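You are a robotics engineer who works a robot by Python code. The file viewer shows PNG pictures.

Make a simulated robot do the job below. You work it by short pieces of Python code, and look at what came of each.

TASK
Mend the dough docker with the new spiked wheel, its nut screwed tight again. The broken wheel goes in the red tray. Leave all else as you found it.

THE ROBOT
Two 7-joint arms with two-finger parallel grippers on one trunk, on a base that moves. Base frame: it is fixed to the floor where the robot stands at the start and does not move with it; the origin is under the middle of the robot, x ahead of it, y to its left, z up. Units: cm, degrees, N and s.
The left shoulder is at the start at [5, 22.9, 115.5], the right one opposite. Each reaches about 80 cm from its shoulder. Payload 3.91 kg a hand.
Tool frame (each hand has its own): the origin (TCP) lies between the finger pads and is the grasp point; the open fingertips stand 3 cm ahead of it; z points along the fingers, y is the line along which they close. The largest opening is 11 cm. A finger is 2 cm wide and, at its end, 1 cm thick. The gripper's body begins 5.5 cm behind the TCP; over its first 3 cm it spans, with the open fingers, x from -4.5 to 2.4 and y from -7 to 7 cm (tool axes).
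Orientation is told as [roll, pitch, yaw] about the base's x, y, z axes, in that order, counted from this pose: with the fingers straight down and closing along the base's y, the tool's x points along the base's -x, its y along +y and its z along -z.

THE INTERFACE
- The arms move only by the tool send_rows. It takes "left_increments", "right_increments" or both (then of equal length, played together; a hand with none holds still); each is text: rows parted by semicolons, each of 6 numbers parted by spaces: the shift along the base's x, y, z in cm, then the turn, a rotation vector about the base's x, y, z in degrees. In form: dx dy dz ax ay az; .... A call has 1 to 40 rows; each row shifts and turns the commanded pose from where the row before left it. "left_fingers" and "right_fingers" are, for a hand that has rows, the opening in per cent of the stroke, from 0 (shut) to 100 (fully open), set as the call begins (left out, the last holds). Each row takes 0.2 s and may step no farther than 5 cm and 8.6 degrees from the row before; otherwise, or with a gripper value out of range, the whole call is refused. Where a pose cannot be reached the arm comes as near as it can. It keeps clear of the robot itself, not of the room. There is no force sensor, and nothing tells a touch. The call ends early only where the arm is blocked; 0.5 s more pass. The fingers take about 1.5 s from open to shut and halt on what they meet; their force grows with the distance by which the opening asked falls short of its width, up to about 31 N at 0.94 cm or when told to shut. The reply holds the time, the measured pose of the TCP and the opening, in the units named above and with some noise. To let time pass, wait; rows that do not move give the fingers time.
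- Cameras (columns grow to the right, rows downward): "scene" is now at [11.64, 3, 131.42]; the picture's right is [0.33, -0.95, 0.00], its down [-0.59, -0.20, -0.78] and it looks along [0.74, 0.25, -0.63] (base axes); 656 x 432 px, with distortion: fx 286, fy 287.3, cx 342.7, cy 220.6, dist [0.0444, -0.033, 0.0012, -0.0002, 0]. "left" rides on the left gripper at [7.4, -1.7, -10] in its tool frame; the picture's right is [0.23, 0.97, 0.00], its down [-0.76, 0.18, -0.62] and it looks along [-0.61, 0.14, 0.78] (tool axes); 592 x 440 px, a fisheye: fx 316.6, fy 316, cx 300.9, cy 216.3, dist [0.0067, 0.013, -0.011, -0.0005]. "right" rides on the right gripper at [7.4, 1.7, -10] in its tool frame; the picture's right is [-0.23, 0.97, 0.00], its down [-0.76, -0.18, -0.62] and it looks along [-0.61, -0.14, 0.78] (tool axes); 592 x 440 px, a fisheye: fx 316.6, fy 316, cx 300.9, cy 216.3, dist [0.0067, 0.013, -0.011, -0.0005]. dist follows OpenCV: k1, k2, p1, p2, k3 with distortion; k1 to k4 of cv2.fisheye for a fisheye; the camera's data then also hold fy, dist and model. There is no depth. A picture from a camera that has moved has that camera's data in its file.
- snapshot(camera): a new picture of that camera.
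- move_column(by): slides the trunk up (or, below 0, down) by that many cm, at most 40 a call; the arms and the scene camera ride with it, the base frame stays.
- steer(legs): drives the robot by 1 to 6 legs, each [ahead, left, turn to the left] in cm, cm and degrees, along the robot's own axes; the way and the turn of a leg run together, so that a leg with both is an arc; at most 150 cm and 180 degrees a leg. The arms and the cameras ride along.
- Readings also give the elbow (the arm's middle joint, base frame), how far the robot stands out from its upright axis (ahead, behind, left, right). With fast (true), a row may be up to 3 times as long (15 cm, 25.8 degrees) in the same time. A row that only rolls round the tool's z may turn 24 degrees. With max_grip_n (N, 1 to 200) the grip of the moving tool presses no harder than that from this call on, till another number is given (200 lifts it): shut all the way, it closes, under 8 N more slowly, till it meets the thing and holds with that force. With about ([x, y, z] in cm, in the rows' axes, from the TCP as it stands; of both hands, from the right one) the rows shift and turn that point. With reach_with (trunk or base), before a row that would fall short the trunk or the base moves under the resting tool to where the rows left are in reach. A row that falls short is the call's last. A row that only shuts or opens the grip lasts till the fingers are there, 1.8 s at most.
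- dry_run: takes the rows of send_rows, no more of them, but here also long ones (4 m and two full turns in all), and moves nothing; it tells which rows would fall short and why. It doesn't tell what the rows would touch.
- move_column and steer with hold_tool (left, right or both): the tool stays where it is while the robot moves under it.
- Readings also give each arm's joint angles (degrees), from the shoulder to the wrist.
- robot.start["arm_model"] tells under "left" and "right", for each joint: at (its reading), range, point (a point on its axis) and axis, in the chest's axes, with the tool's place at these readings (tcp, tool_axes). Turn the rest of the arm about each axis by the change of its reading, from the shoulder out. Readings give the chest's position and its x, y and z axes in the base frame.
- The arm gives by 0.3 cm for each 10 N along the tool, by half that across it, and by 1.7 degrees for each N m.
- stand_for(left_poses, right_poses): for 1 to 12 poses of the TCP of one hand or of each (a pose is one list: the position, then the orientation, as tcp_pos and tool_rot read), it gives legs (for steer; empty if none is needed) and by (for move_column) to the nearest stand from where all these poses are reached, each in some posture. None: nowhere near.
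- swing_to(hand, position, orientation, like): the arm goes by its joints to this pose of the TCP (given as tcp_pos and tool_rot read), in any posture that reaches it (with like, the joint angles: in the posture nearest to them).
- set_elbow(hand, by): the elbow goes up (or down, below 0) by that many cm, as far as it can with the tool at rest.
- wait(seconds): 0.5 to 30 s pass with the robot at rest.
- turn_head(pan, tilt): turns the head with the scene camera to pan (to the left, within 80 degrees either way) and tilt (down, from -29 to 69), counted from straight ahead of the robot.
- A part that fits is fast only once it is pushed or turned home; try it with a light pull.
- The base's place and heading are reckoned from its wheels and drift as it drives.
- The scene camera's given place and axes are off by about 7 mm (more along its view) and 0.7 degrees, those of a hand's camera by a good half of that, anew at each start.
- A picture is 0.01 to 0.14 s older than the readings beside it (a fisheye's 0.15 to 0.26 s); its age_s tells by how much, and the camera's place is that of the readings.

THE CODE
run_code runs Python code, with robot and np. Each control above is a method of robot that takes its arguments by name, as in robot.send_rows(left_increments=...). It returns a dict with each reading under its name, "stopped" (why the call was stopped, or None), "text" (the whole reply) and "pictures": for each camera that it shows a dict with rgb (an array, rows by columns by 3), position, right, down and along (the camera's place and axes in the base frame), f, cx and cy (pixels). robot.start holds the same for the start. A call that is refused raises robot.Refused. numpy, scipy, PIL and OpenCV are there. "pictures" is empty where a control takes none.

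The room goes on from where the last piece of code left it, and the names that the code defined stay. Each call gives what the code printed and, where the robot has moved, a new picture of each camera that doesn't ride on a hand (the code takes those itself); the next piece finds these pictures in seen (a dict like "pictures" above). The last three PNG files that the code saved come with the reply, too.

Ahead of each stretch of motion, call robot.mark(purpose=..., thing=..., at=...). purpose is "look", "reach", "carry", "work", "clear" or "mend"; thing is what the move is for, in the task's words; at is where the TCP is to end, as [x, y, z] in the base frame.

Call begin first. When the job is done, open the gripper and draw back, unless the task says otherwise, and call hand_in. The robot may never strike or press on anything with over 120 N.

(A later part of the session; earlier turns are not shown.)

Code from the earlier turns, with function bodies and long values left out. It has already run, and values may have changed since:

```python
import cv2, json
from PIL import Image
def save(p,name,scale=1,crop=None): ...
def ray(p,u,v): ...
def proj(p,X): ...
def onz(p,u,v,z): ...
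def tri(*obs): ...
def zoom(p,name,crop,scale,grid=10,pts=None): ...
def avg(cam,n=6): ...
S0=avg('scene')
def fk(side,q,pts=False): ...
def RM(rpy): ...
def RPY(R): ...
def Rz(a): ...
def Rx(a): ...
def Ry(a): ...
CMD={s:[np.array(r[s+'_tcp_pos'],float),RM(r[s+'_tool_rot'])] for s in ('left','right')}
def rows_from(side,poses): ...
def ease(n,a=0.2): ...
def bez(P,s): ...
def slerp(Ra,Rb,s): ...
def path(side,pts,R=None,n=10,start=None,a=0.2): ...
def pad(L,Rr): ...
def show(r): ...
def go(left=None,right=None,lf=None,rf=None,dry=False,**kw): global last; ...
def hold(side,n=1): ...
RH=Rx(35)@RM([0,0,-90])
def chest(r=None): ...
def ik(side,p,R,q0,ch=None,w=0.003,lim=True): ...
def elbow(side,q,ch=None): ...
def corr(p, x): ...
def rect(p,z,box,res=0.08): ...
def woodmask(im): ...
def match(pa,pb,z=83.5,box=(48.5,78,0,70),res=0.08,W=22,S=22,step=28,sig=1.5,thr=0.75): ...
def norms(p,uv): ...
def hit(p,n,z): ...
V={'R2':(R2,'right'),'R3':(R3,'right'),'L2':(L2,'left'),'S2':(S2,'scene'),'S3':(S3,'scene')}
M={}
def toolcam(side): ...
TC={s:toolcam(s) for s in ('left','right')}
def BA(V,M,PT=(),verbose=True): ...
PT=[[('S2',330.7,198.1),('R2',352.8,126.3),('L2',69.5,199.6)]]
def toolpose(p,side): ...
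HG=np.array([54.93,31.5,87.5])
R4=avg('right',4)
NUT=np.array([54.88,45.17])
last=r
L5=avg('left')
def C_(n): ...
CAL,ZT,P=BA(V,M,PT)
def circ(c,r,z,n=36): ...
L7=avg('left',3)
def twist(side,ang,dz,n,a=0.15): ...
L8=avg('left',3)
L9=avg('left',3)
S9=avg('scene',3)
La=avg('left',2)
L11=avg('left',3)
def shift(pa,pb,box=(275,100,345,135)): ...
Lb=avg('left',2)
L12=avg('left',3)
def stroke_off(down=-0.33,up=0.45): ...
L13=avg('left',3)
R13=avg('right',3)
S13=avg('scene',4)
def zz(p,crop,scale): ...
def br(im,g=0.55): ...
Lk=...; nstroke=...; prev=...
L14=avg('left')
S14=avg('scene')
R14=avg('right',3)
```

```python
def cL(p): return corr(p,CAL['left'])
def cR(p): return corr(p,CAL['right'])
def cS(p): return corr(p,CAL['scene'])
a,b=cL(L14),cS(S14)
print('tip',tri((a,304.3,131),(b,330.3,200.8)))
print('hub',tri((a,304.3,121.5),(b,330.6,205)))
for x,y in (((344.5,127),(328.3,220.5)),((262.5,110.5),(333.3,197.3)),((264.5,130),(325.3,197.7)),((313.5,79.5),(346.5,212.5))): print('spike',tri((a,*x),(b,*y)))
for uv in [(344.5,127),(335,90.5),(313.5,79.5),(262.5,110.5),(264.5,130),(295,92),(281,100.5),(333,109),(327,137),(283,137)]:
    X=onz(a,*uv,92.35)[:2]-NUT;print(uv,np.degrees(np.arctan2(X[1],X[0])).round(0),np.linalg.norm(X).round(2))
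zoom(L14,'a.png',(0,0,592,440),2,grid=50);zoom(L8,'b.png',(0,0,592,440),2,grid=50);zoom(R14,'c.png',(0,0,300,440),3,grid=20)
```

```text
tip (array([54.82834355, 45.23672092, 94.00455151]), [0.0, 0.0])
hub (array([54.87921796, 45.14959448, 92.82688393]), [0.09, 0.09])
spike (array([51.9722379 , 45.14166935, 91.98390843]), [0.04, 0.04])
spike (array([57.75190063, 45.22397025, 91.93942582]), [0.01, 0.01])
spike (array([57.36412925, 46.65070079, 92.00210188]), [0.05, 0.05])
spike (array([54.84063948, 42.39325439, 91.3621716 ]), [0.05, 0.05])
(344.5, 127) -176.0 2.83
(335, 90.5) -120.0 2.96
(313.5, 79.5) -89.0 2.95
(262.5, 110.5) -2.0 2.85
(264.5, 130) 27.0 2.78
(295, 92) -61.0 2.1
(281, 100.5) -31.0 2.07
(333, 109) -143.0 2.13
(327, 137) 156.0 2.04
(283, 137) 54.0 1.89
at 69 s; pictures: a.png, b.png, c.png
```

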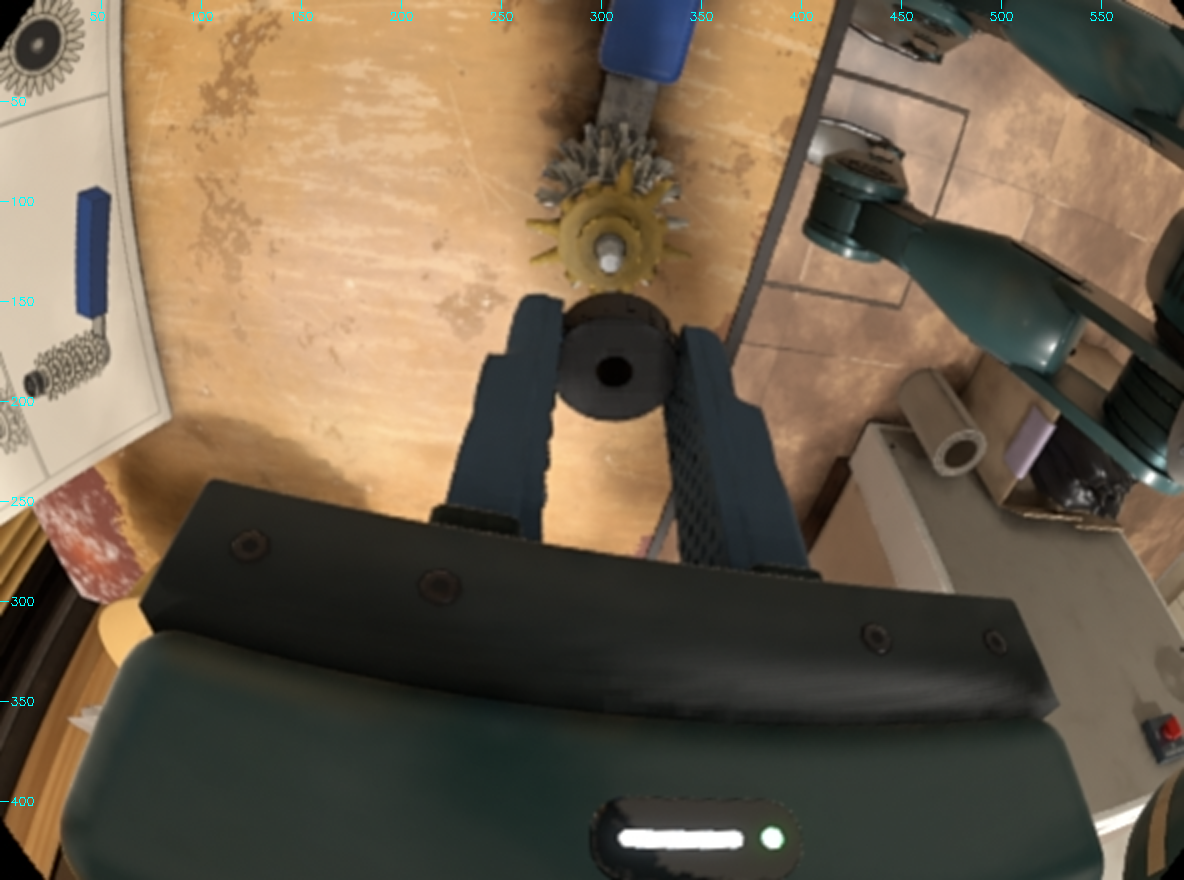

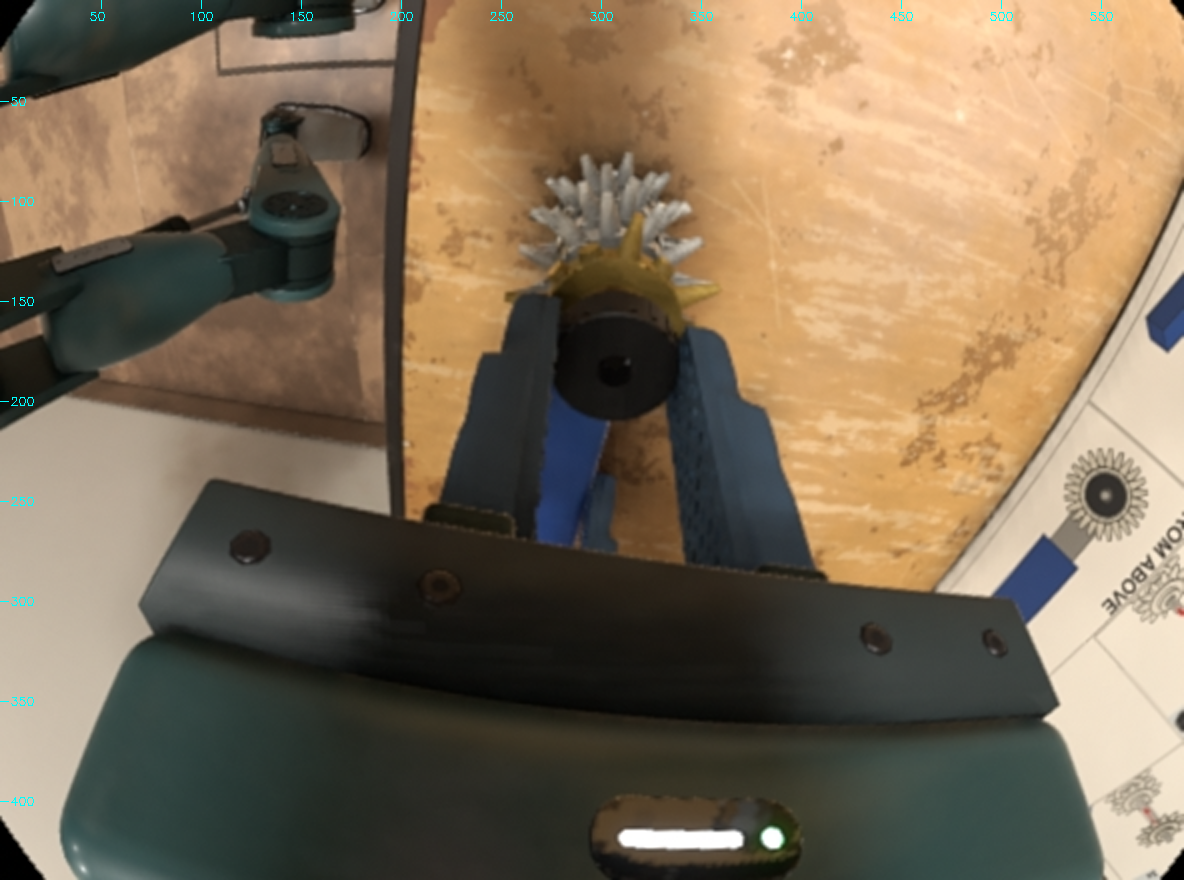

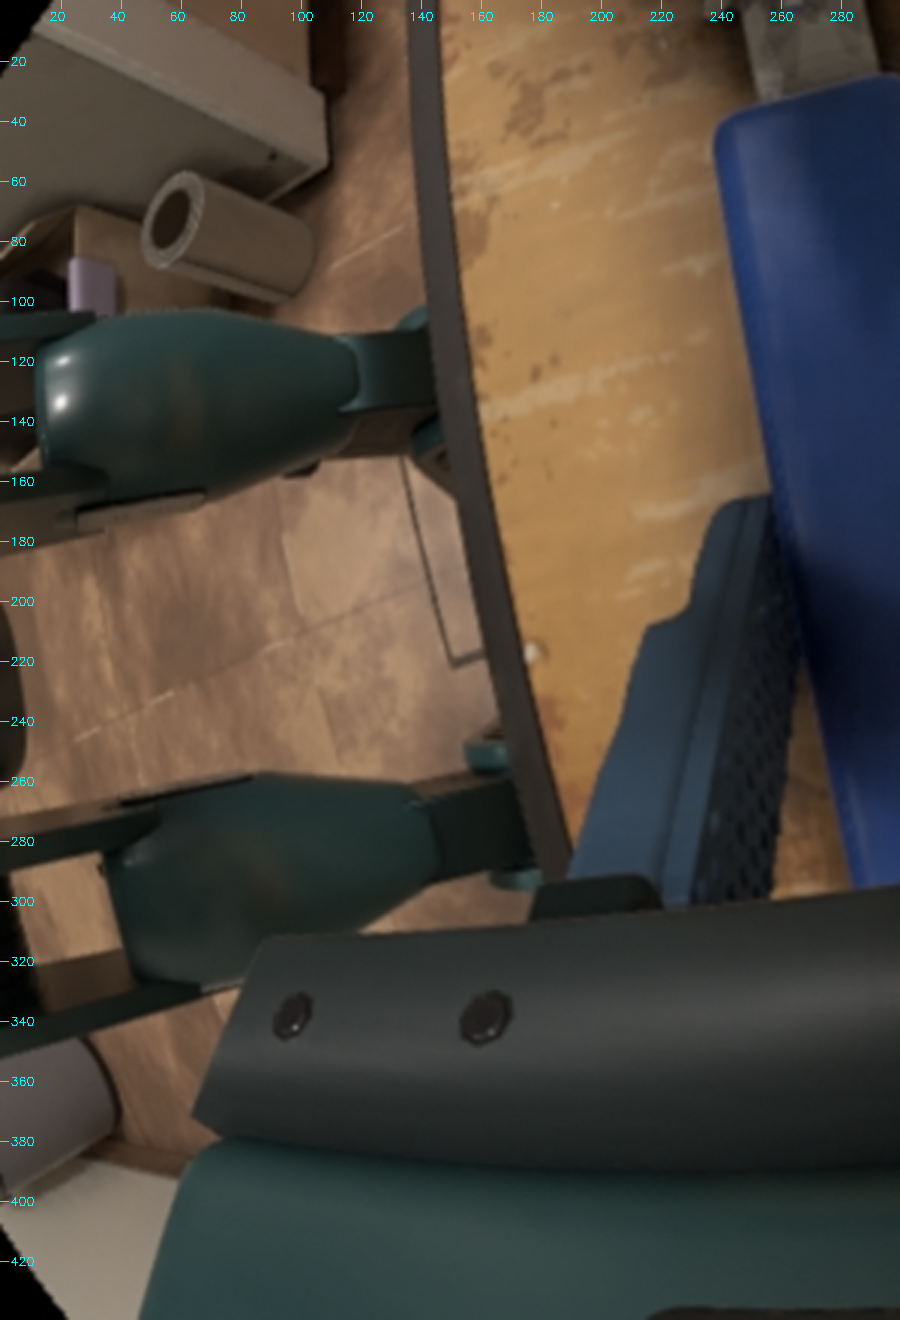

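```python
print('R foot tip',onz(cL(L8),185,67,2),'heel',onz(cL(L8),131,62,3),'outer',onz(cL(L8),170,80,2))
print('R knee',tri((cL(L8),148,103),(cL(L5),444,116)),'L knee hub',tri((cL(L14),434,86),(cL(L5),371,158)))
for z in (35,40,45): print('knee front',z,onz(cL(L8),169,112,z),onz(cL(L8),150,149,z))
print('wall foot',[onz(cL(L8),u,v,0).round(0) for u,v in ((45,194),(120,203),(188,213))])
print('bin',onz(cR(R14),39,368,0),onz(cR(R14),25,346,0),'cab',onz(cR(R14),108,56,0),onz(cR(R14),104,82,0))
s2=P['S2'];s0=cS(S0)
print('red tray rim',[onz(s2,u,v,ZT+2.2).round(1) for u,v in ((475,210.5),(540,212.5),(561,256),(486,254))],[onz(P['R2'],u,v,ZT+2.2).round(1) for u,v in ((116,145),(58,177),(96,227),(151,207))])
print('green',tri((s0,495.5,170.5),(s2,580.5,116.5)),tri((s0,498.5,186.5),(s2,595,136.8)))
for z in (86,87,88): print(z,'wheel',onz(s2,562,128,z).round(1),'green rim',[onz(s2,u,v,z).round(1) for u,v in ((534,114),(544,133.5),(595,136.8),(580.5,116.5))])
print('vase base',onz(s2,486,133,ZT+.5).round(1),onz(s2,500,143,ZT+.5).round(1),onz(s2,520,138,ZT+.5).round(1))
for z in (98,101,104): print(z,'vase top',onz(s2,509,76,z).round(1),onz(s2,552,76,z).round(1))
print('bottle base',onz(s0,517,210,85.5).round(1),onz(s0,537,224,85.5).round(1),onz(s0,553,220,85.5).round(1))
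print('bowl',onz(s0,480,230,90).round(1),onz(s0,531,243,90).round(1))
print('grey front',tri((s0,436,304),(s2,611,299)),onz(s0,637,353,85.5))
print('table front',[onz(s2,u,v,ZT).round(1) for u,v in ((300,266),(460,281),(605,294))])
```

```text
R foot tip [19.21202844 24.43069938  2.        ] heel [-1.09824416 24.45977128  3.        ] outer [14.08330025 19.04093503  2.        ]
R knee (array([25.52492467, 27.67621365, 47.9805812 ]), [0.95, 0.95]) L knee hub (array([30.23968602, 45.45122688, 58.11340997]), [0.6, 0.6])
knee front 35 [26.49931899 21.25353683 35.        ] [21.16943083  9.67423819 35.        ]
knee front 40 [28.33309804 23.44652421 40.        ] [23.37454496 12.67395918 40.        ]
knee front 45 [30.16687708 25.63951159 45.        ] [25.57965909 15.67368016 45.        ]
wall foot [array([-60., -48.,   0.]), array([-12., -43.,  -0.]), array([ 23., -41.,   0.])]
bin [-125.80247663  -33.55417012    0.        ] [-133.16645373  -19.81830235    0.        ] cab [-25.27156377 108.19485983   0.        ] [-27.77255105  96.41538482  -0.        ]
red tray rim [array([63.3, 16.9, 86.3]), array([64.5,  4.2, 86.3]), array([54.1,  3.6, 86.3]), array([52.7, 16.6, 86.3])] [array([53.1, 17. , 86.3]), array([54.2,  3.8, 86.3]), array([64.4,  4.9, 86.3]), array([63.3, 17.1, 86.3])]
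green (array([101.41387543, -15.99844591,  87.68116101]), [0.1, 0.1]) (array([ 92.30724347, -16.36104868,  87.38280642]), [0.09, 0.09])
86 wheel [ 97.5 -10.8  86. ] green rim [array([104. ,  -5.4,  86. ]), array([94.2, -5.2, 86. ]), array([ 94.4, -18. ,  86. ]), array([104.4, -18. ,  86. ])]
87 wheel [95.8 -9.7 87. ] green rim [array([102.1,  -4.4,  87. ]), array([92.5, -4.3, 87. ]), array([ 92.8, -16.7,  87. ]), array([102.5, -16.7,  87. ])]
88 wheel [94.1 -8.6 88. ] green rim [array([100.2,  -3.4,  88. ]), array([90.8, -3.3, 88. ]), array([ 91.1, -15.5,  88. ]), array([100.6, -15.5,  88. ])]
vase base [94.8  8.8 84.6] [90.5  6.  84.6] [93.5  0.3 84.6]
98 vase top [99.1  7.6 98. ] [100.5  -3.   98. ]
101 vase top [ 91.7  10.4 101. ] [ 93.    0.8 101. ]
104 vase top [ 84.4  13.2 104. ] [ 85.5   4.7 104. ]
bottle base [ 84.9 -21.   85.5] [ 80.1 -25.   85.5] [ 83.1 -29.   85.5]
bowl [ 67.  -10.2  90. ] [ 66.  -20.1  90. ]
grey front (array([47.87590144, -3.31388931, 84.71503766]), [0.3, 0.3]) [ 48.68879153 -35.16547633  85.5       ]
table front [array([46.8, 50. , 84.1]), array([47.8, 21.1, 84.1]), array([48.7, -3. , 84.1])]
at 69 s; pictures: none, as the robot has not moved
```

```python
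RW=RM([0,0,180])
def sm(s,a,b): 
    x=np.clip((s-a)/(b-a),0,1);return x
pl=path('left',[[51,56,104],[44,68,103]],n=11)
pr=path('right',[[54.93,28.5,97],[54.9,35,105],[54.88,45.17,99.8]],lambda s:slerp(RH,RW,sm(s,0.08,1)),n=19)
def tips(p,R,op): return np.array([p+R@[x,y*(op/2+t),3] for x in(-1,1) for y in(-1,1) for t in (0,1)])
for p,R in pr:
    T=tips(p,R,7.7);d=np.linalg.norm(T[:,:2]-NUT,axis=1);print(p.round(1),T[:,2].min().round(1),d.min().round(1),end=' | ')
print()
r=go(pl,pr,dry=True)
if 'every row' in r['text']:
    robot.mark(purpose='clear',thing="the dough docker's handle",at=HG.tolist())
    go(None,hold('right'),rf=70)
    robot.mark(purpose='reach',thing='the broken wheel',at=[54.88,45.17,94.25])
    go(pl,pr)
    R15=avg('right');S15=avg('scene')
    zoom(R15,'a.png',(170,30,440,260),4,pts=np.r_[proj(cR(R15),circ(NUT,2.9,92,12)),proj(cR(R15),circ(NUT,.3,94,8))])
```

```text
[54.9 31.4 88. ] 85.0 11.9 | [54.9 31.1 88.9] 85.9 12.1 | [54.9 30.9 90.3] 87.2 12.2 | [54.9 30.8 91.9] 88.7 12.0 | [54.9 30.8 93.5] 90.1 11.5 | [54.9 31.1 95. ] 91.5 10.9 | [54.9 31.6 96.3] 92.7 10.1 | [54.9 32.2 97.6] 93.9 9.1 | [54.9 33.  98.7] 94.9 8.0 | [54.9 33.9 99.6] 95.9 6.8 | [ 54.9  35.  100.4] 96.6 5.5 | [ 54.9  36.2 100.9] 97.2 4.1 | [ 54.9  37.5 101.3] 97.7 2.6 | [ 54.9  39.  101.4] 97.9 1.1 | [ 54.9  40.5 101.3] 97.9 0.4 | [ 54.9  42.2 101. ] 97.7 1.3 | [ 54.9  43.6 100.5] 97.3 2.6 | [ 54.9  44.6 100.1] 97.0 3.5 | [54.9 45.2 99.8] 96.8 4.0 | 
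every row is in reach
stopped None t 70.8
left [54.87, 45.14, 102.24] [0.1, 0.1, 89.9] open 2.69 err [-0.02 -0.02 -0.03] [-0.1  0.1 -0.1] q [104.7, 27.2, -98.5, 98.1, 102.6, -86.5, 159.6] elb [42.61, 72.52, 122.57]
right [54.96, 31.56, 87.52] [0.1, 34.7, -89.9] open 7.66 err [0.03 0.06 0.02] [-0.3 -0.1  0. ] q [67.8, 39.6, -83.5, 99.0, -87.5, 56.0, -38.1] elb [37.97, -3.75, 106.33]
chest [9.8, 37.33, 115.56] [9.25, 37.22, -0.2] [50.9, 29.5, 41.5, 47.5]
stopped None t 75.1
left [43.85, 68.07, 102.97] [0.0, 0.1, 89.9] open 2.69 err [-0.15  0.07 -0.03] [-0.1  0.  -0.1] q [110.3, 76.8, -99.0, 127.4, 100.2, -95.6, 140.9] elb [23.44, 90.11, 118.57]
right [54.92, 45.15, 99.66] [0.1, 0.1, -180.0] open 7.66 err [ 0.04 -0.02 -0.14] [-0.1 -0.1 -0. ] q [92.4, -0.5, -87.7, 75.4, -88.3, 92.9, 75.9] elb [45.81, 16.38, 117.22]
chest [9.9, 37.35, 115.78] [9.25, 37.22, -0.2] [55.2, 29.5, 59.0, 29.5]
at 75 s; pictures: scene, a.png
```

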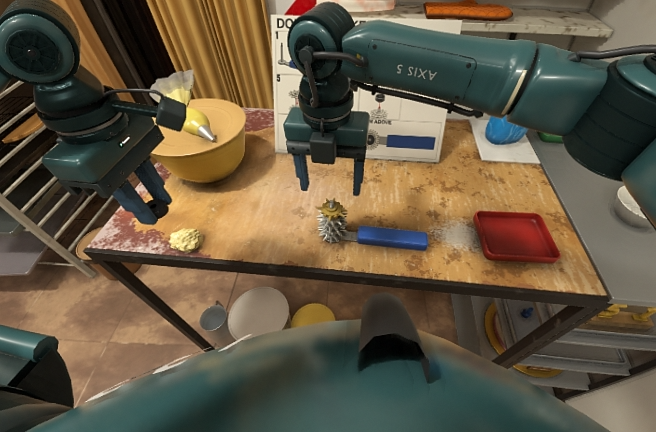

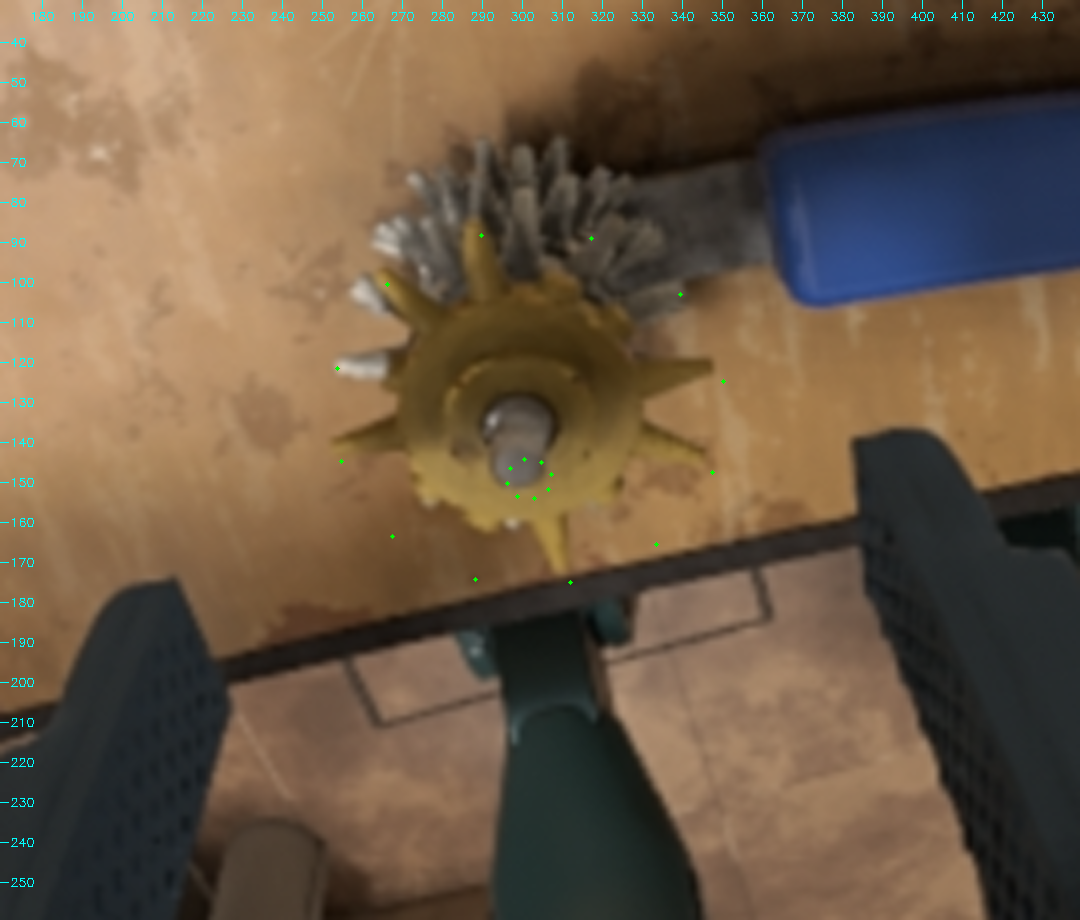

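```python
V.update(R15=(R15,'right'),L14=(L14,'left'),L8=(L8,'left'),S15=(S15,'scene'),S14=(S14,'scene'))
for a,b,sg in (('R15','R2',1.5),('R15','S2',2.5),('R15','L14',1.5),('L14','R2',1.5),('L8','R2',1.5),('L8','L14',1.5),('R15','R3',1.5),('S2','S15',2.),('S2','S14',2.)):
    M[a,b]=match(C_(a),C_(b),z=ZT,sig=sg,S=10,step=24);print(a,b,len(M[a,b]))
CAL,ZT,P=BA(V,M,PT)
zoom(R15,'a.png',(245,75,355,180),10,grid=5);zoom(S15,'b.png',(305,185,360,248),14,grid=5)
print('tip L14/S14',tri((P['L14'],304.3,131),(P['S14'],330.3,200.8)))
print('tip R15',onz(P['R15'],299,146,94.05),onz(cR(R15),299,146,94.05),toolpose(R15,'right')[0])
```

```text
R15 R2 60
R15 S2 75
R15 L14 16
L14 R2 53
L8 R2 66
L8 L14 62
R15 R3 0
S2 S15 245
S2 S14 175
left [-0.27  0.03 -0.26  0.02 -0.15 -0.11] [0.03 0.05 0.08 0.07 0.07 0.07]
right [ 0.02 -0.24  0.53 -0.22  0.24 -0.1 ] [0.02 0.04 0.08 0.08 0.07 0.07]
scene [ 0.33  0.24 -0.64  0.17 -0.24  0.07] [0.12 0.12 0.11 0.1  0.11 0.08]
z 83.99 0.07 ft [-0.06  0.06 -0.08] rms 0.26
tip L14/S14 (array([54.82835847, 45.27730116, 93.93621821]), [0.02, 0.02])
tip R15 [55.06134513 45.19293169 94.05      ] [55.12813641 45.25634417 94.05      ] [55.02977283 45.23825962 99.6968039 ]
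at 75 s; pictures: a.png, b.png
```

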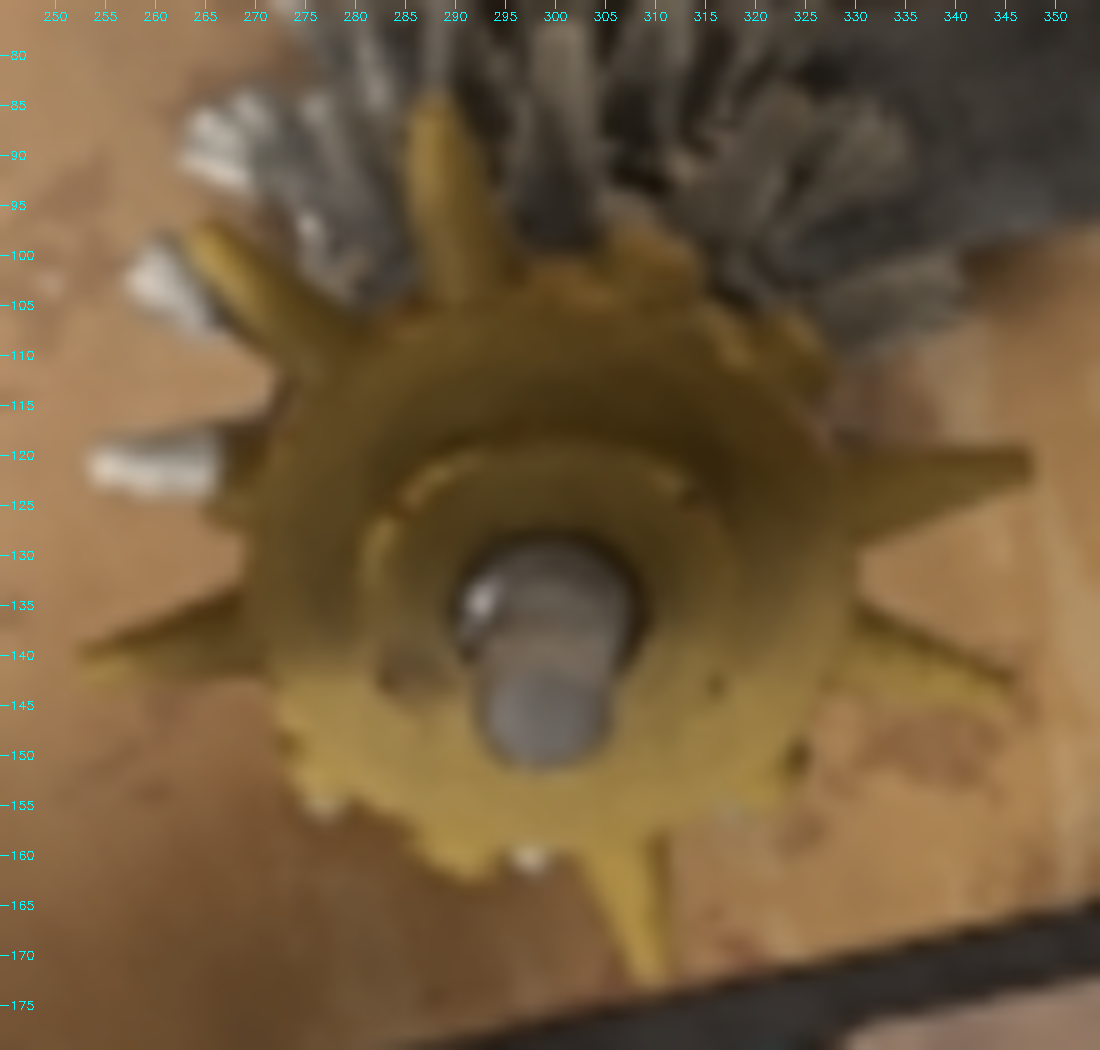

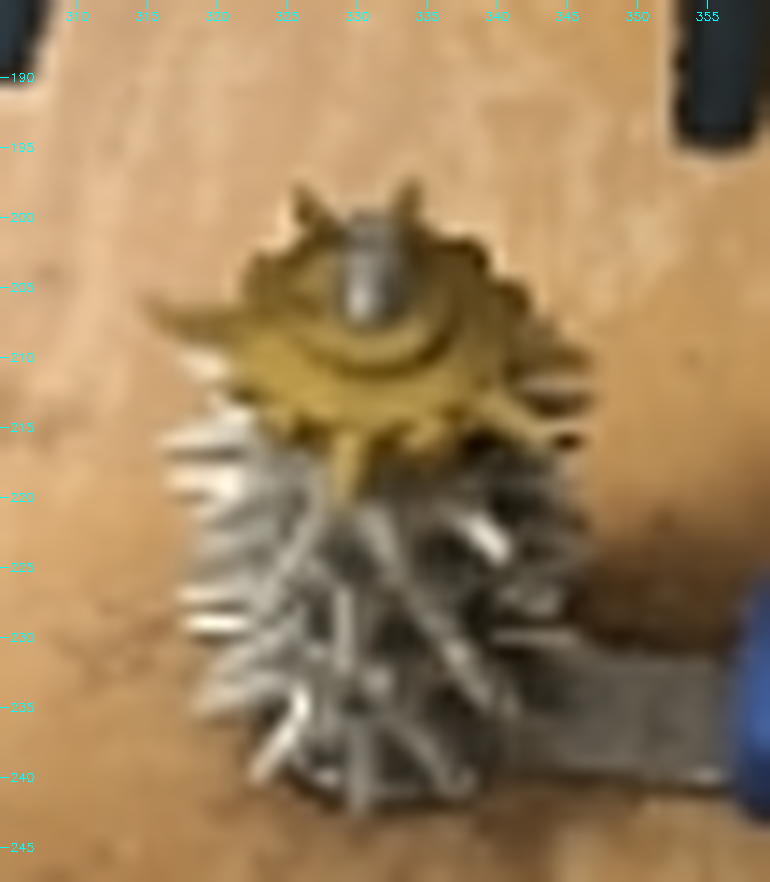

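```python
a,b=P['R15'],P['S15']
print('tip',tri((a,298.8,146.3),(b,330.9,201.2)))
for x,y in (((309.5,173),(329,220.2)),((287.5,84.5),(334,197.3)),((252.5,141),(314.8,206.3)),((347.7,121),(346.7,210.3))): print('spike',tri((a,*x),(b,*y)))
# in the tool frame: axle tip relative to the TCP
t=corr(TC['right'],CAL['right']);o,d=ray(t,298.8,146.3);X=o+d*(99.72-93.95-o[2])/d[2];print('tip in tool',X.round(2))
tgt=CMD['right'][0]+RW@[X[0],X[1],0];tgt[2]=94.2;print(tgt)
go(None,path('right',[tgt],n=6))
R16=avg('right',3)
robot.mark(purpose='work',thing='grip the broken wheel',at=tgt.tolist())
go(None,hold('right'),rf=0,max_grip_n=12)
R17=avg('right',3);S17=avg('scene',3)
zoom(R16,'a.png',(190,70,410,260),4);zoom(R17,'b.png',(190,70,410,260),4);zoom(S17,'c.png',(295,175,370,248),12,grid=5)
```

```text
tip (array([54.94877355, 45.2077671 , 93.83830016]), [0.02, 0.02])
spike (array([52.09890496, 45.15780984, 92.00499278]), [0.05, 0.05])
spike (array([57.91903212, 45.17425699, 91.84798474]), [0.01, 0.01])
spike (array([55.04389074, 48.16343397, 91.94497271]), [0.1, 0.1])
spike (array([55.00150561, 42.32301915, 91.82462633]), [0.03, 0.03])
tip in tool [ 0.01 -0.05  5.77]
[54.89450883 45.21532181 94.2       ]
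stopped None t 76.6
left [43.85, 68.08, 102.97] [0.0, 0.1, 89.9] open 2.69 err [-0.15  0.08 -0.03] [-0.1  0.  -0.1] q [110.3, 76.8, -99.0, 127.4, 100.2, -95.6, 140.9] elb [23.44, 90.11, 118.57]
right [55.06, 45.28, 94.11] [0.0, 0.1, -179.9] open 7.66 err [ 0.17  0.06 -0.09] [ 0.  -0.1  0.1] q [87.4, -0.7, -91.5, 75.3, -92.3, 87.8, 75.8] elb [45.66, 16.72, 114.53]
chest [9.9, 37.36, 115.78] [9.25, 37.22, -0.2] [55.2, 29.5, 59.0, 29.5]
stopped None t 78.2
left [43.85, 68.07, 102.97] [0.0, 0.1, 89.9] open 2.69 err [-0.15  0.07 -0.03] [-0.1  0.  -0.1] q [110.3, 76.8, -99.0, 127.4, 100.2, -95.6, 140.9] elb [23.44, 90.11, 118.57]
right [54.94, 45.22, 94.06] [0.0, 0.1, -179.9] open 5.69 err [ 0.05  0.   -0.14] [ 0.  -0.1  0.1] q [87.4, -0.5, -91.5, 75.5, -92.3, 87.8, 75.9] elb [45.69, 16.79, 114.37]
chest [9.9, 37.35, 115.78] [9.25, 37.22, -0.2] [55.2, 29.5, 59.0, 29.5]
at 78 s; pictures: scene, a.png, b.png, c.png
```

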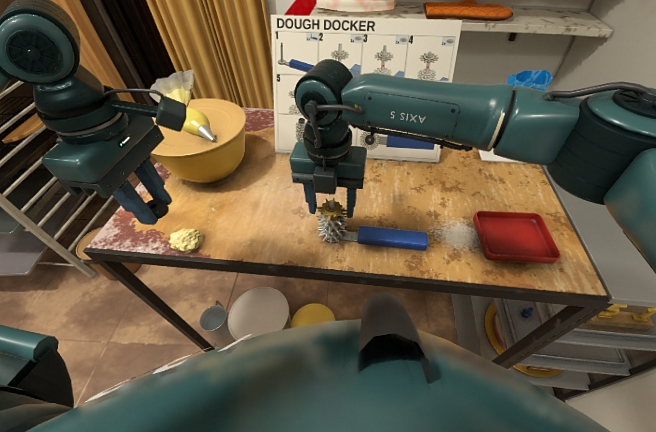

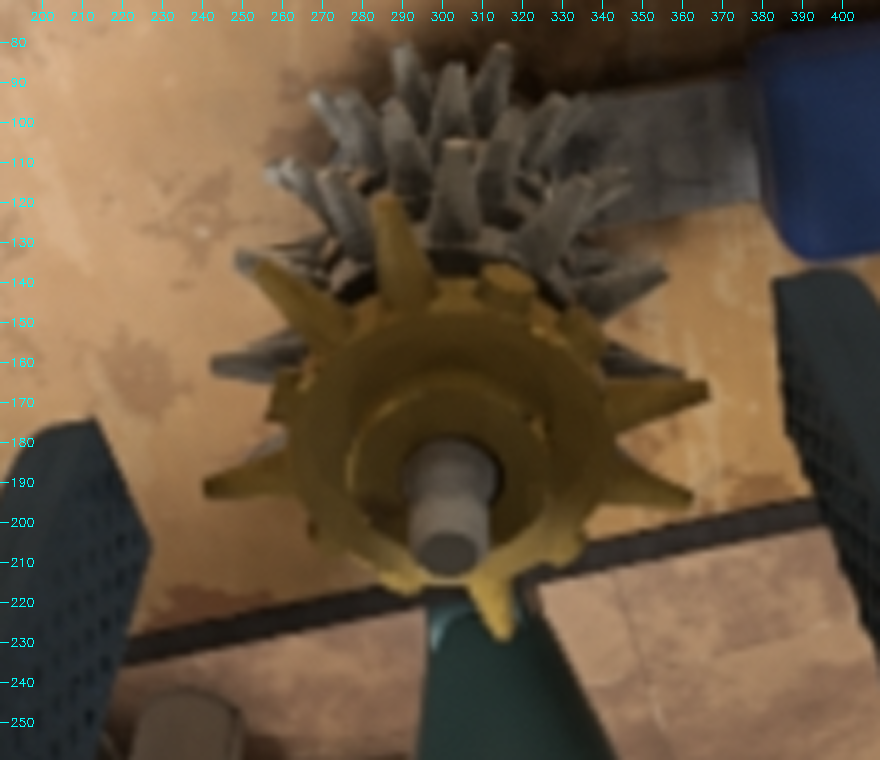

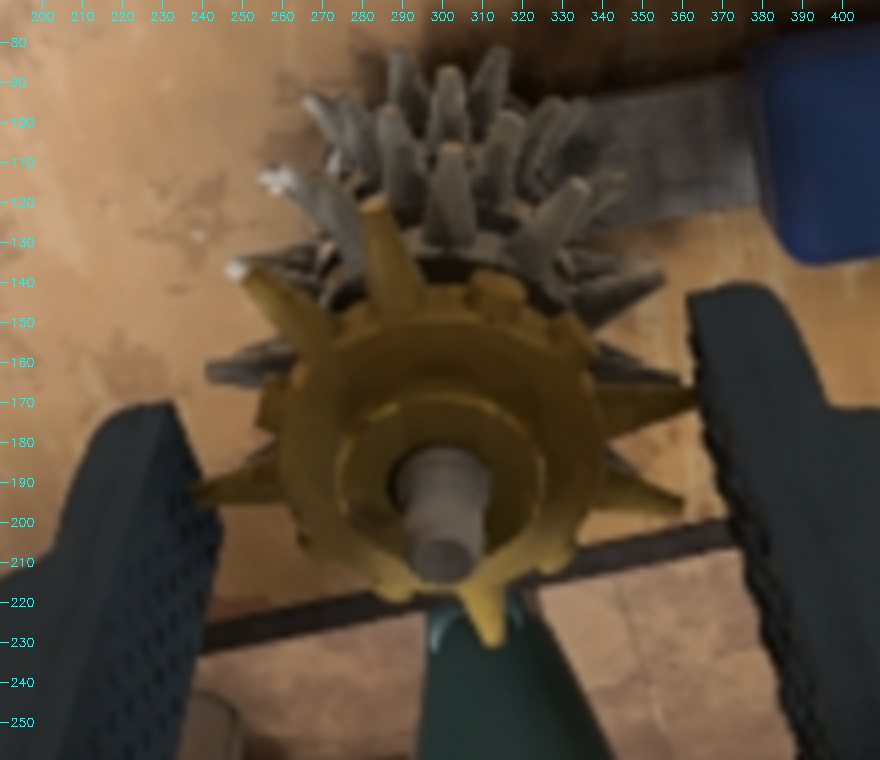

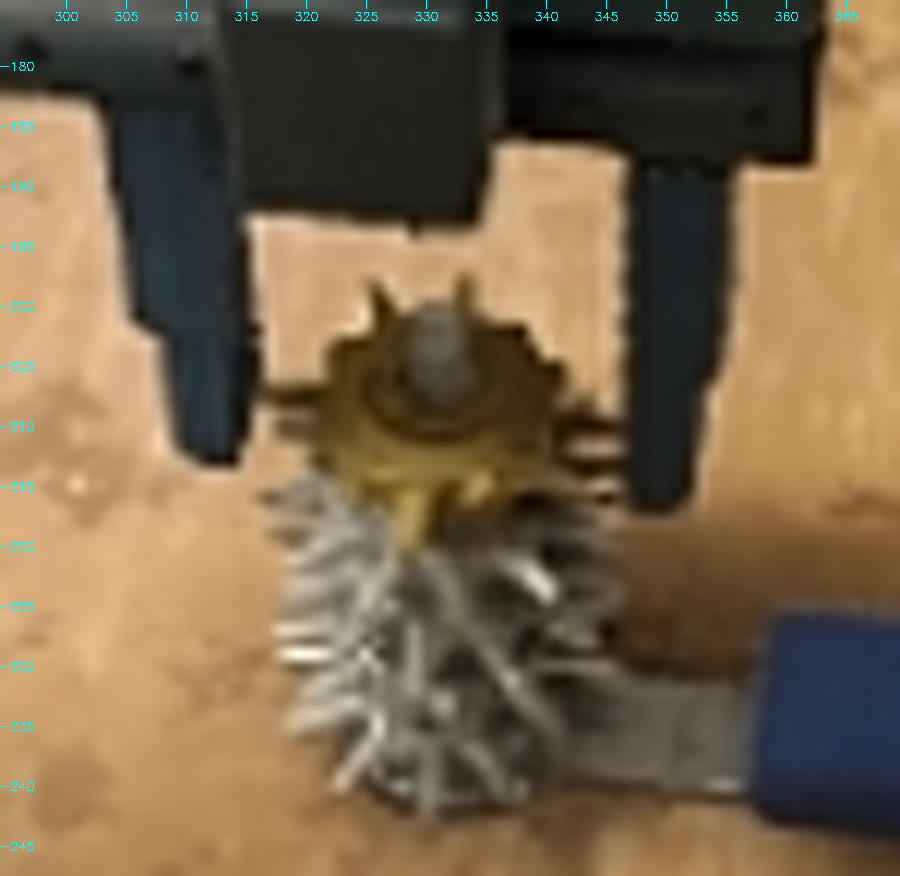

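```python
robot.mark(purpose='carry',thing='the broken wheel',at=[54.89,45.22,99.4])
go(None,path('right',[CMD['right'][0]+[0,0,5.2]],n=8))
R18=avg('right',4);S18=avg('scene',4)
zoom(R18,'b.png',(190,50,410,260),4);zoom(S18,'c.png',(295,165,370,248),11,grid=5)
```

```text
stopped None t 80.1
left [43.85, 68.07, 102.97] [0.1, 0.1, 89.9] open 2.69 err [-0.15  0.07 -0.03] [-0.1  0.1 -0.1] q [110.3, 76.8, -99.0, 127.4, 100.2, -95.6, 140.9] elb [23.44, 90.11, 118.57]
right [55.0, 45.2, 99.29] [0.0, 0.1, -179.9] open 5.69 err [ 0.11 -0.02 -0.11] [ 0.  -0.1  0.1] q [92.0, -0.5, -88.0, 75.6, -88.6, 92.4, 75.9] elb [45.91, 16.64, 116.78]
chest [9.9, 37.36, 115.78] [9.25, 37.22, -0.2] [55.2, 29.5, 59.0, 29.5]
at 80 s; pictures: scene, b.png, c.png
```

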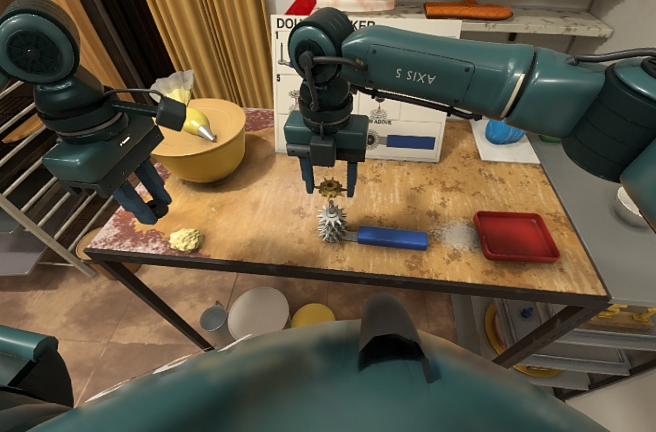

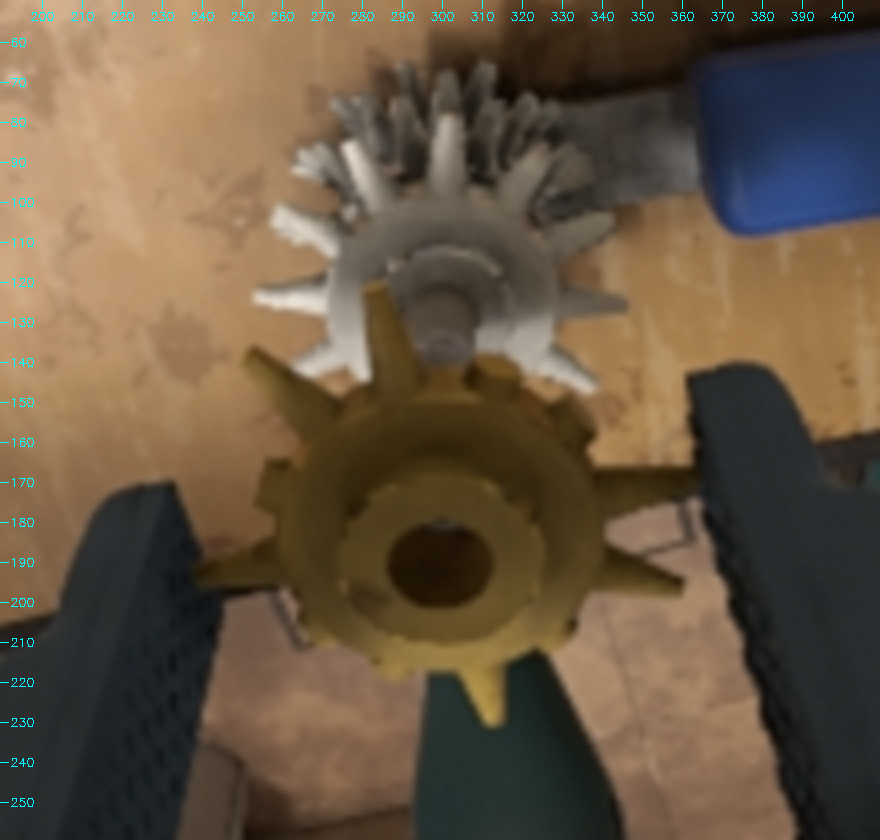

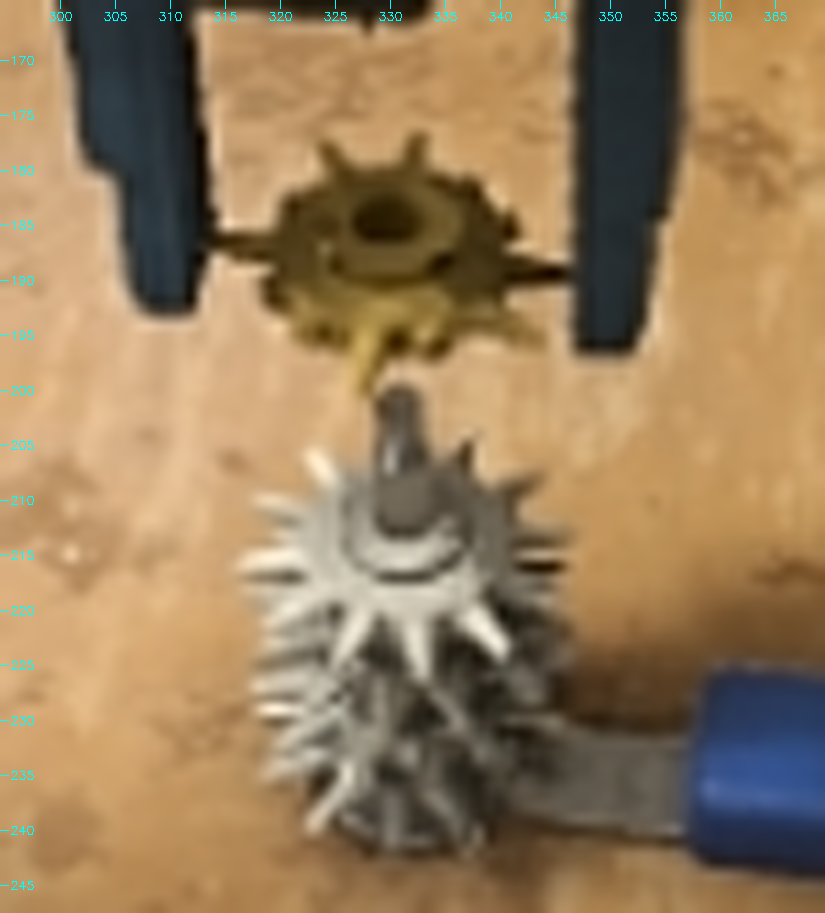

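```python
TR=np.array([58.7,10.4,87.65])
robot.mark(purpose='carry',thing='the broken wheel to the red tray',at=TR.tolist())
pr=path('right',[[56,30,101],[58.7,10.4,101],[58.7,10.4,95],TR],RM([0,0,184]),n=17,a=0.3)
r=go(None,pr,dry=True)
if 'every row' in r['text']:
    go(None,pr)
    R19=avg('right',3);S19=avg('scene',3)
    zoom(R19,'a.png',(0,0,592,440),2,grid=50);zoom(S19,'b.png',(455,170,595,280),7)
```

```text
every row is in reach
stopped None t 84.0
left [43.85, 68.07, 102.97] [0.1, 0.1, 89.9] open 2.69 err [-0.15  0.07 -0.03] [-0.1  0.1 -0.1] q [110.8, 76.6, -98.6, 127.2, 100.8, -96.3, 140.9] elb [23.67, 89.86, 118.43]
right [58.63, 10.58, 87.69] [0.1, -0.1, -176.3] open 5.69 err [-0.07  0.18  0.04] [-0.1  0.1 -0.3] q [81.3, 50.1, -93.5, 92.5, -96.1, 80.3, 39.3] elb [36.06, -7.91, 111.88]
chest [9.89, 37.38, 115.32] [9.25, 37.22, -0.2] [59.2, 29.5, 59.0, 51.8]
at 84 s; pictures: scene, a.png, b.png
```

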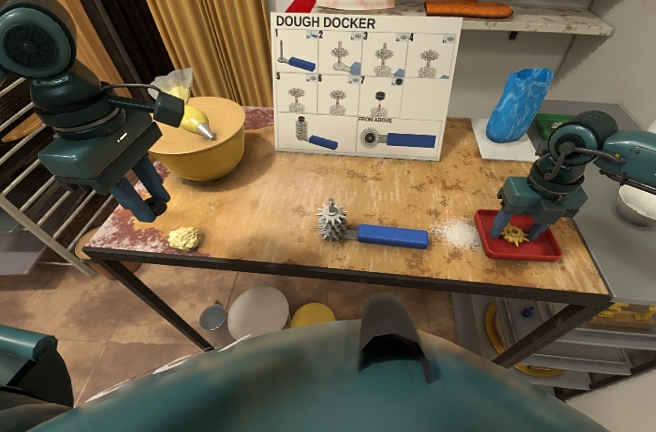

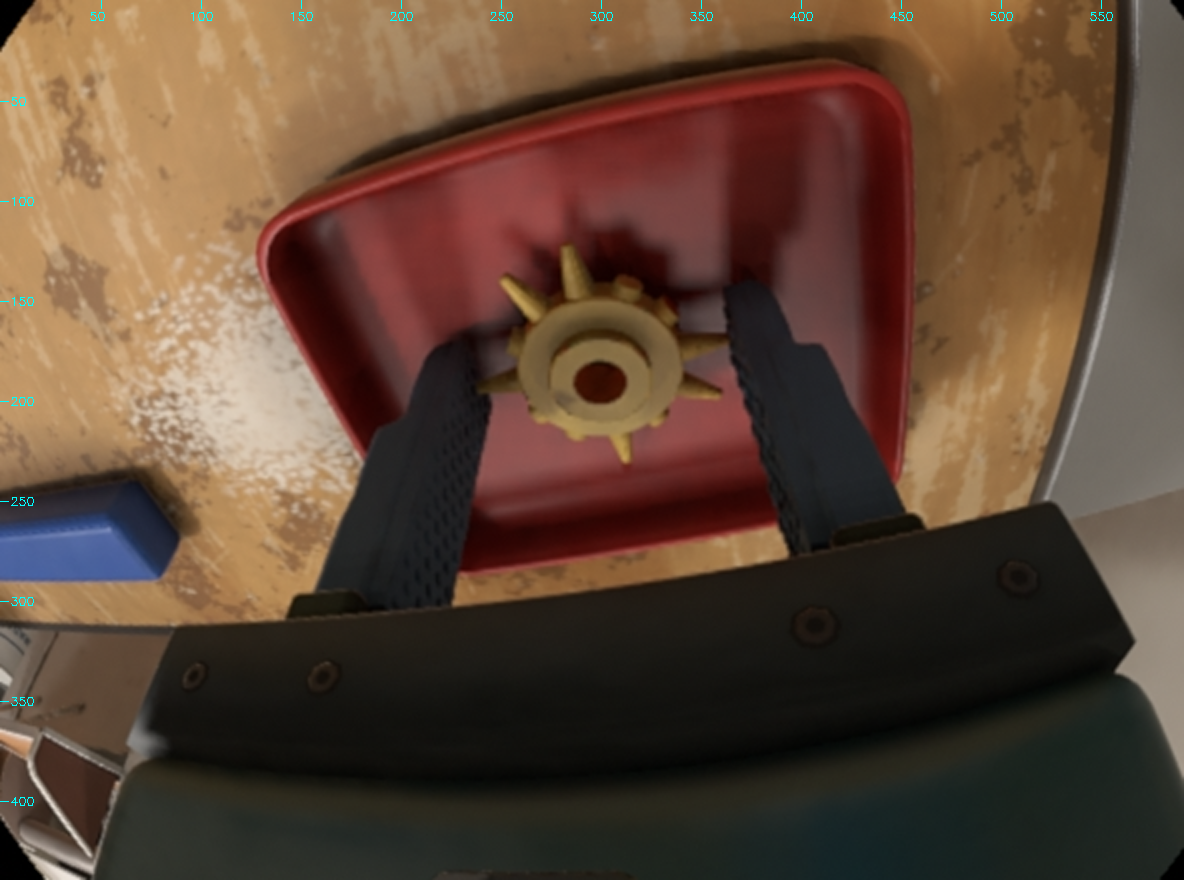

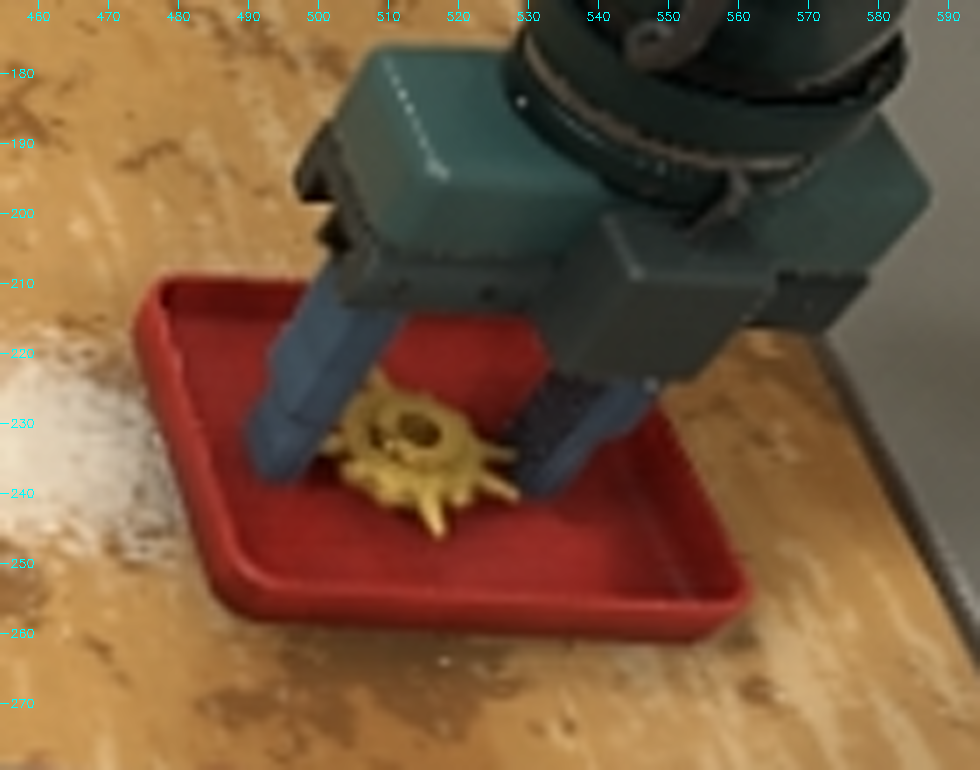

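```python
robot.mark(purpose='clear',thing='the broken wheel',at=[58,10,106])
go(None,hold('right'),rf=70)
go(None,path('right',[[58.7,10.4,97],[57,8,106]],n=7))
S20=avg('scene',3);zoom(S20,'a.png',(455,170,595,280),7)
def arc(d,th):
    t=np.radians(th);k=1 if abs(t)<1e-6 else t/(2*np.sin(t/2));c,s=np.cos(t/2),np.sin(t/2)
    return [k*(c*d[0]+s*d[1]),k*(-s*d[0]+c*d[1]),th]
def drive(x,y,h):
    global last
    x0,y0,h0=last['robot x, y, heading'];c0,C0=chest()
    d=Rz(-h0)@np.array([x-x0,y-y0,0]);leg=arc(d,h-h0);print('leg',leg)
    r=robot.steer(legs=[[round(float(v),2) for v in leg]]);last=r
    for s in('left','right'): CMD[s]=[np.array(r[s+'_tcp_pos'],float),RM(r[s+'_tool_rot'])]
    show(r);return r
robot.mark(purpose='reach',thing='the new spiked wheel',at=[96.3,-10,89])
r=drive(15,3,60)
r=robot.turn_head(pan=-58,tilt=36);last=r
S21=avg('scene',4);zoom(S21,'b.png',(0,0,656,432),2,grid=50)
```

```text
stopped None t 84.5
left [43.85, 68.07, 102.97] [0.0, 0.1, 89.9] open 2.69 err [-0.15  0.07 -0.03] [-0.1  0.  -0.1] q [110.8, 76.6, -98.6, 127.2, 100.8, -96.3, 140.9] elb [23.67, 89.86, 118.43]
right [58.64, 10.58, 87.68] [0.1, -0.1, -175.7] open 7.72 err [-0.06  0.18  0.03] [-0.1  0.1  0.3] q [81.3, 50.1, -93.5, 92.5, -96.2, 80.3, 38.8] elb [36.06, -7.91, 111.88]
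chest [9.89, 37.37, 115.32] [9.25, 37.22, -0.2] [59.2, 29.5, 59.0, 51.8]
stopped None t 86.3
left [43.84, 68.08, 102.97] [0.0, 0.1, 89.9] open 2.69 err [-0.16  0.08 -0.03] [-0.1  0.  -0.1] q [113.7, 76.5, -101.9, 127.2, 101.1, -95.5, 140.8] elb [23.38, 90.06, 118.6]
right [57.04, 7.9, 105.84] [0.1, -0.1, -175.7] open 7.72 err [ 0.04 -0.1  -0.16] [-0.1  0.1  0.3] q [99.5, 55.1, -85.5, 95.9, -83.3, 101.7, 37.4] elb [33.71, -10.0, 118.54]
chest [9.88, 37.38, 115.36] [9.25, 37.22, -0.2] [57.5, 29.5, 59.0, 53.6]
leg [np.float64(-12.647369318412357), np.float64(-34.077510992072284), 60.2]
stopped None t 89.7
left [6.31, 48.65, 103.01] [-0.1, 0.0, 149.6] open 2.69 err [0. 0. 0.] [0. 0. 0.] q [113.7, 76.5, -101.8, 127.2, 101.1, -95.5, 140.8] elb [-23.24, 42.1, 118.55]
right [64.61, 29.99, 105.85] [0.0, -0.1, -116.1] open 7.72 err [0. 0. 0.] [0. 0. 0.] q [99.4, 55.0, -85.6, 95.8, -83.3, 101.7, 37.4] elb [68.14, 0.83, 118.7]
chest [15.53, 3.87, 115.23] [15.99, 3.85, 59.4] [57.5, 29.5, 58.9, 53.6]
at 91 s; pictures: scene, a.png, b.png
```

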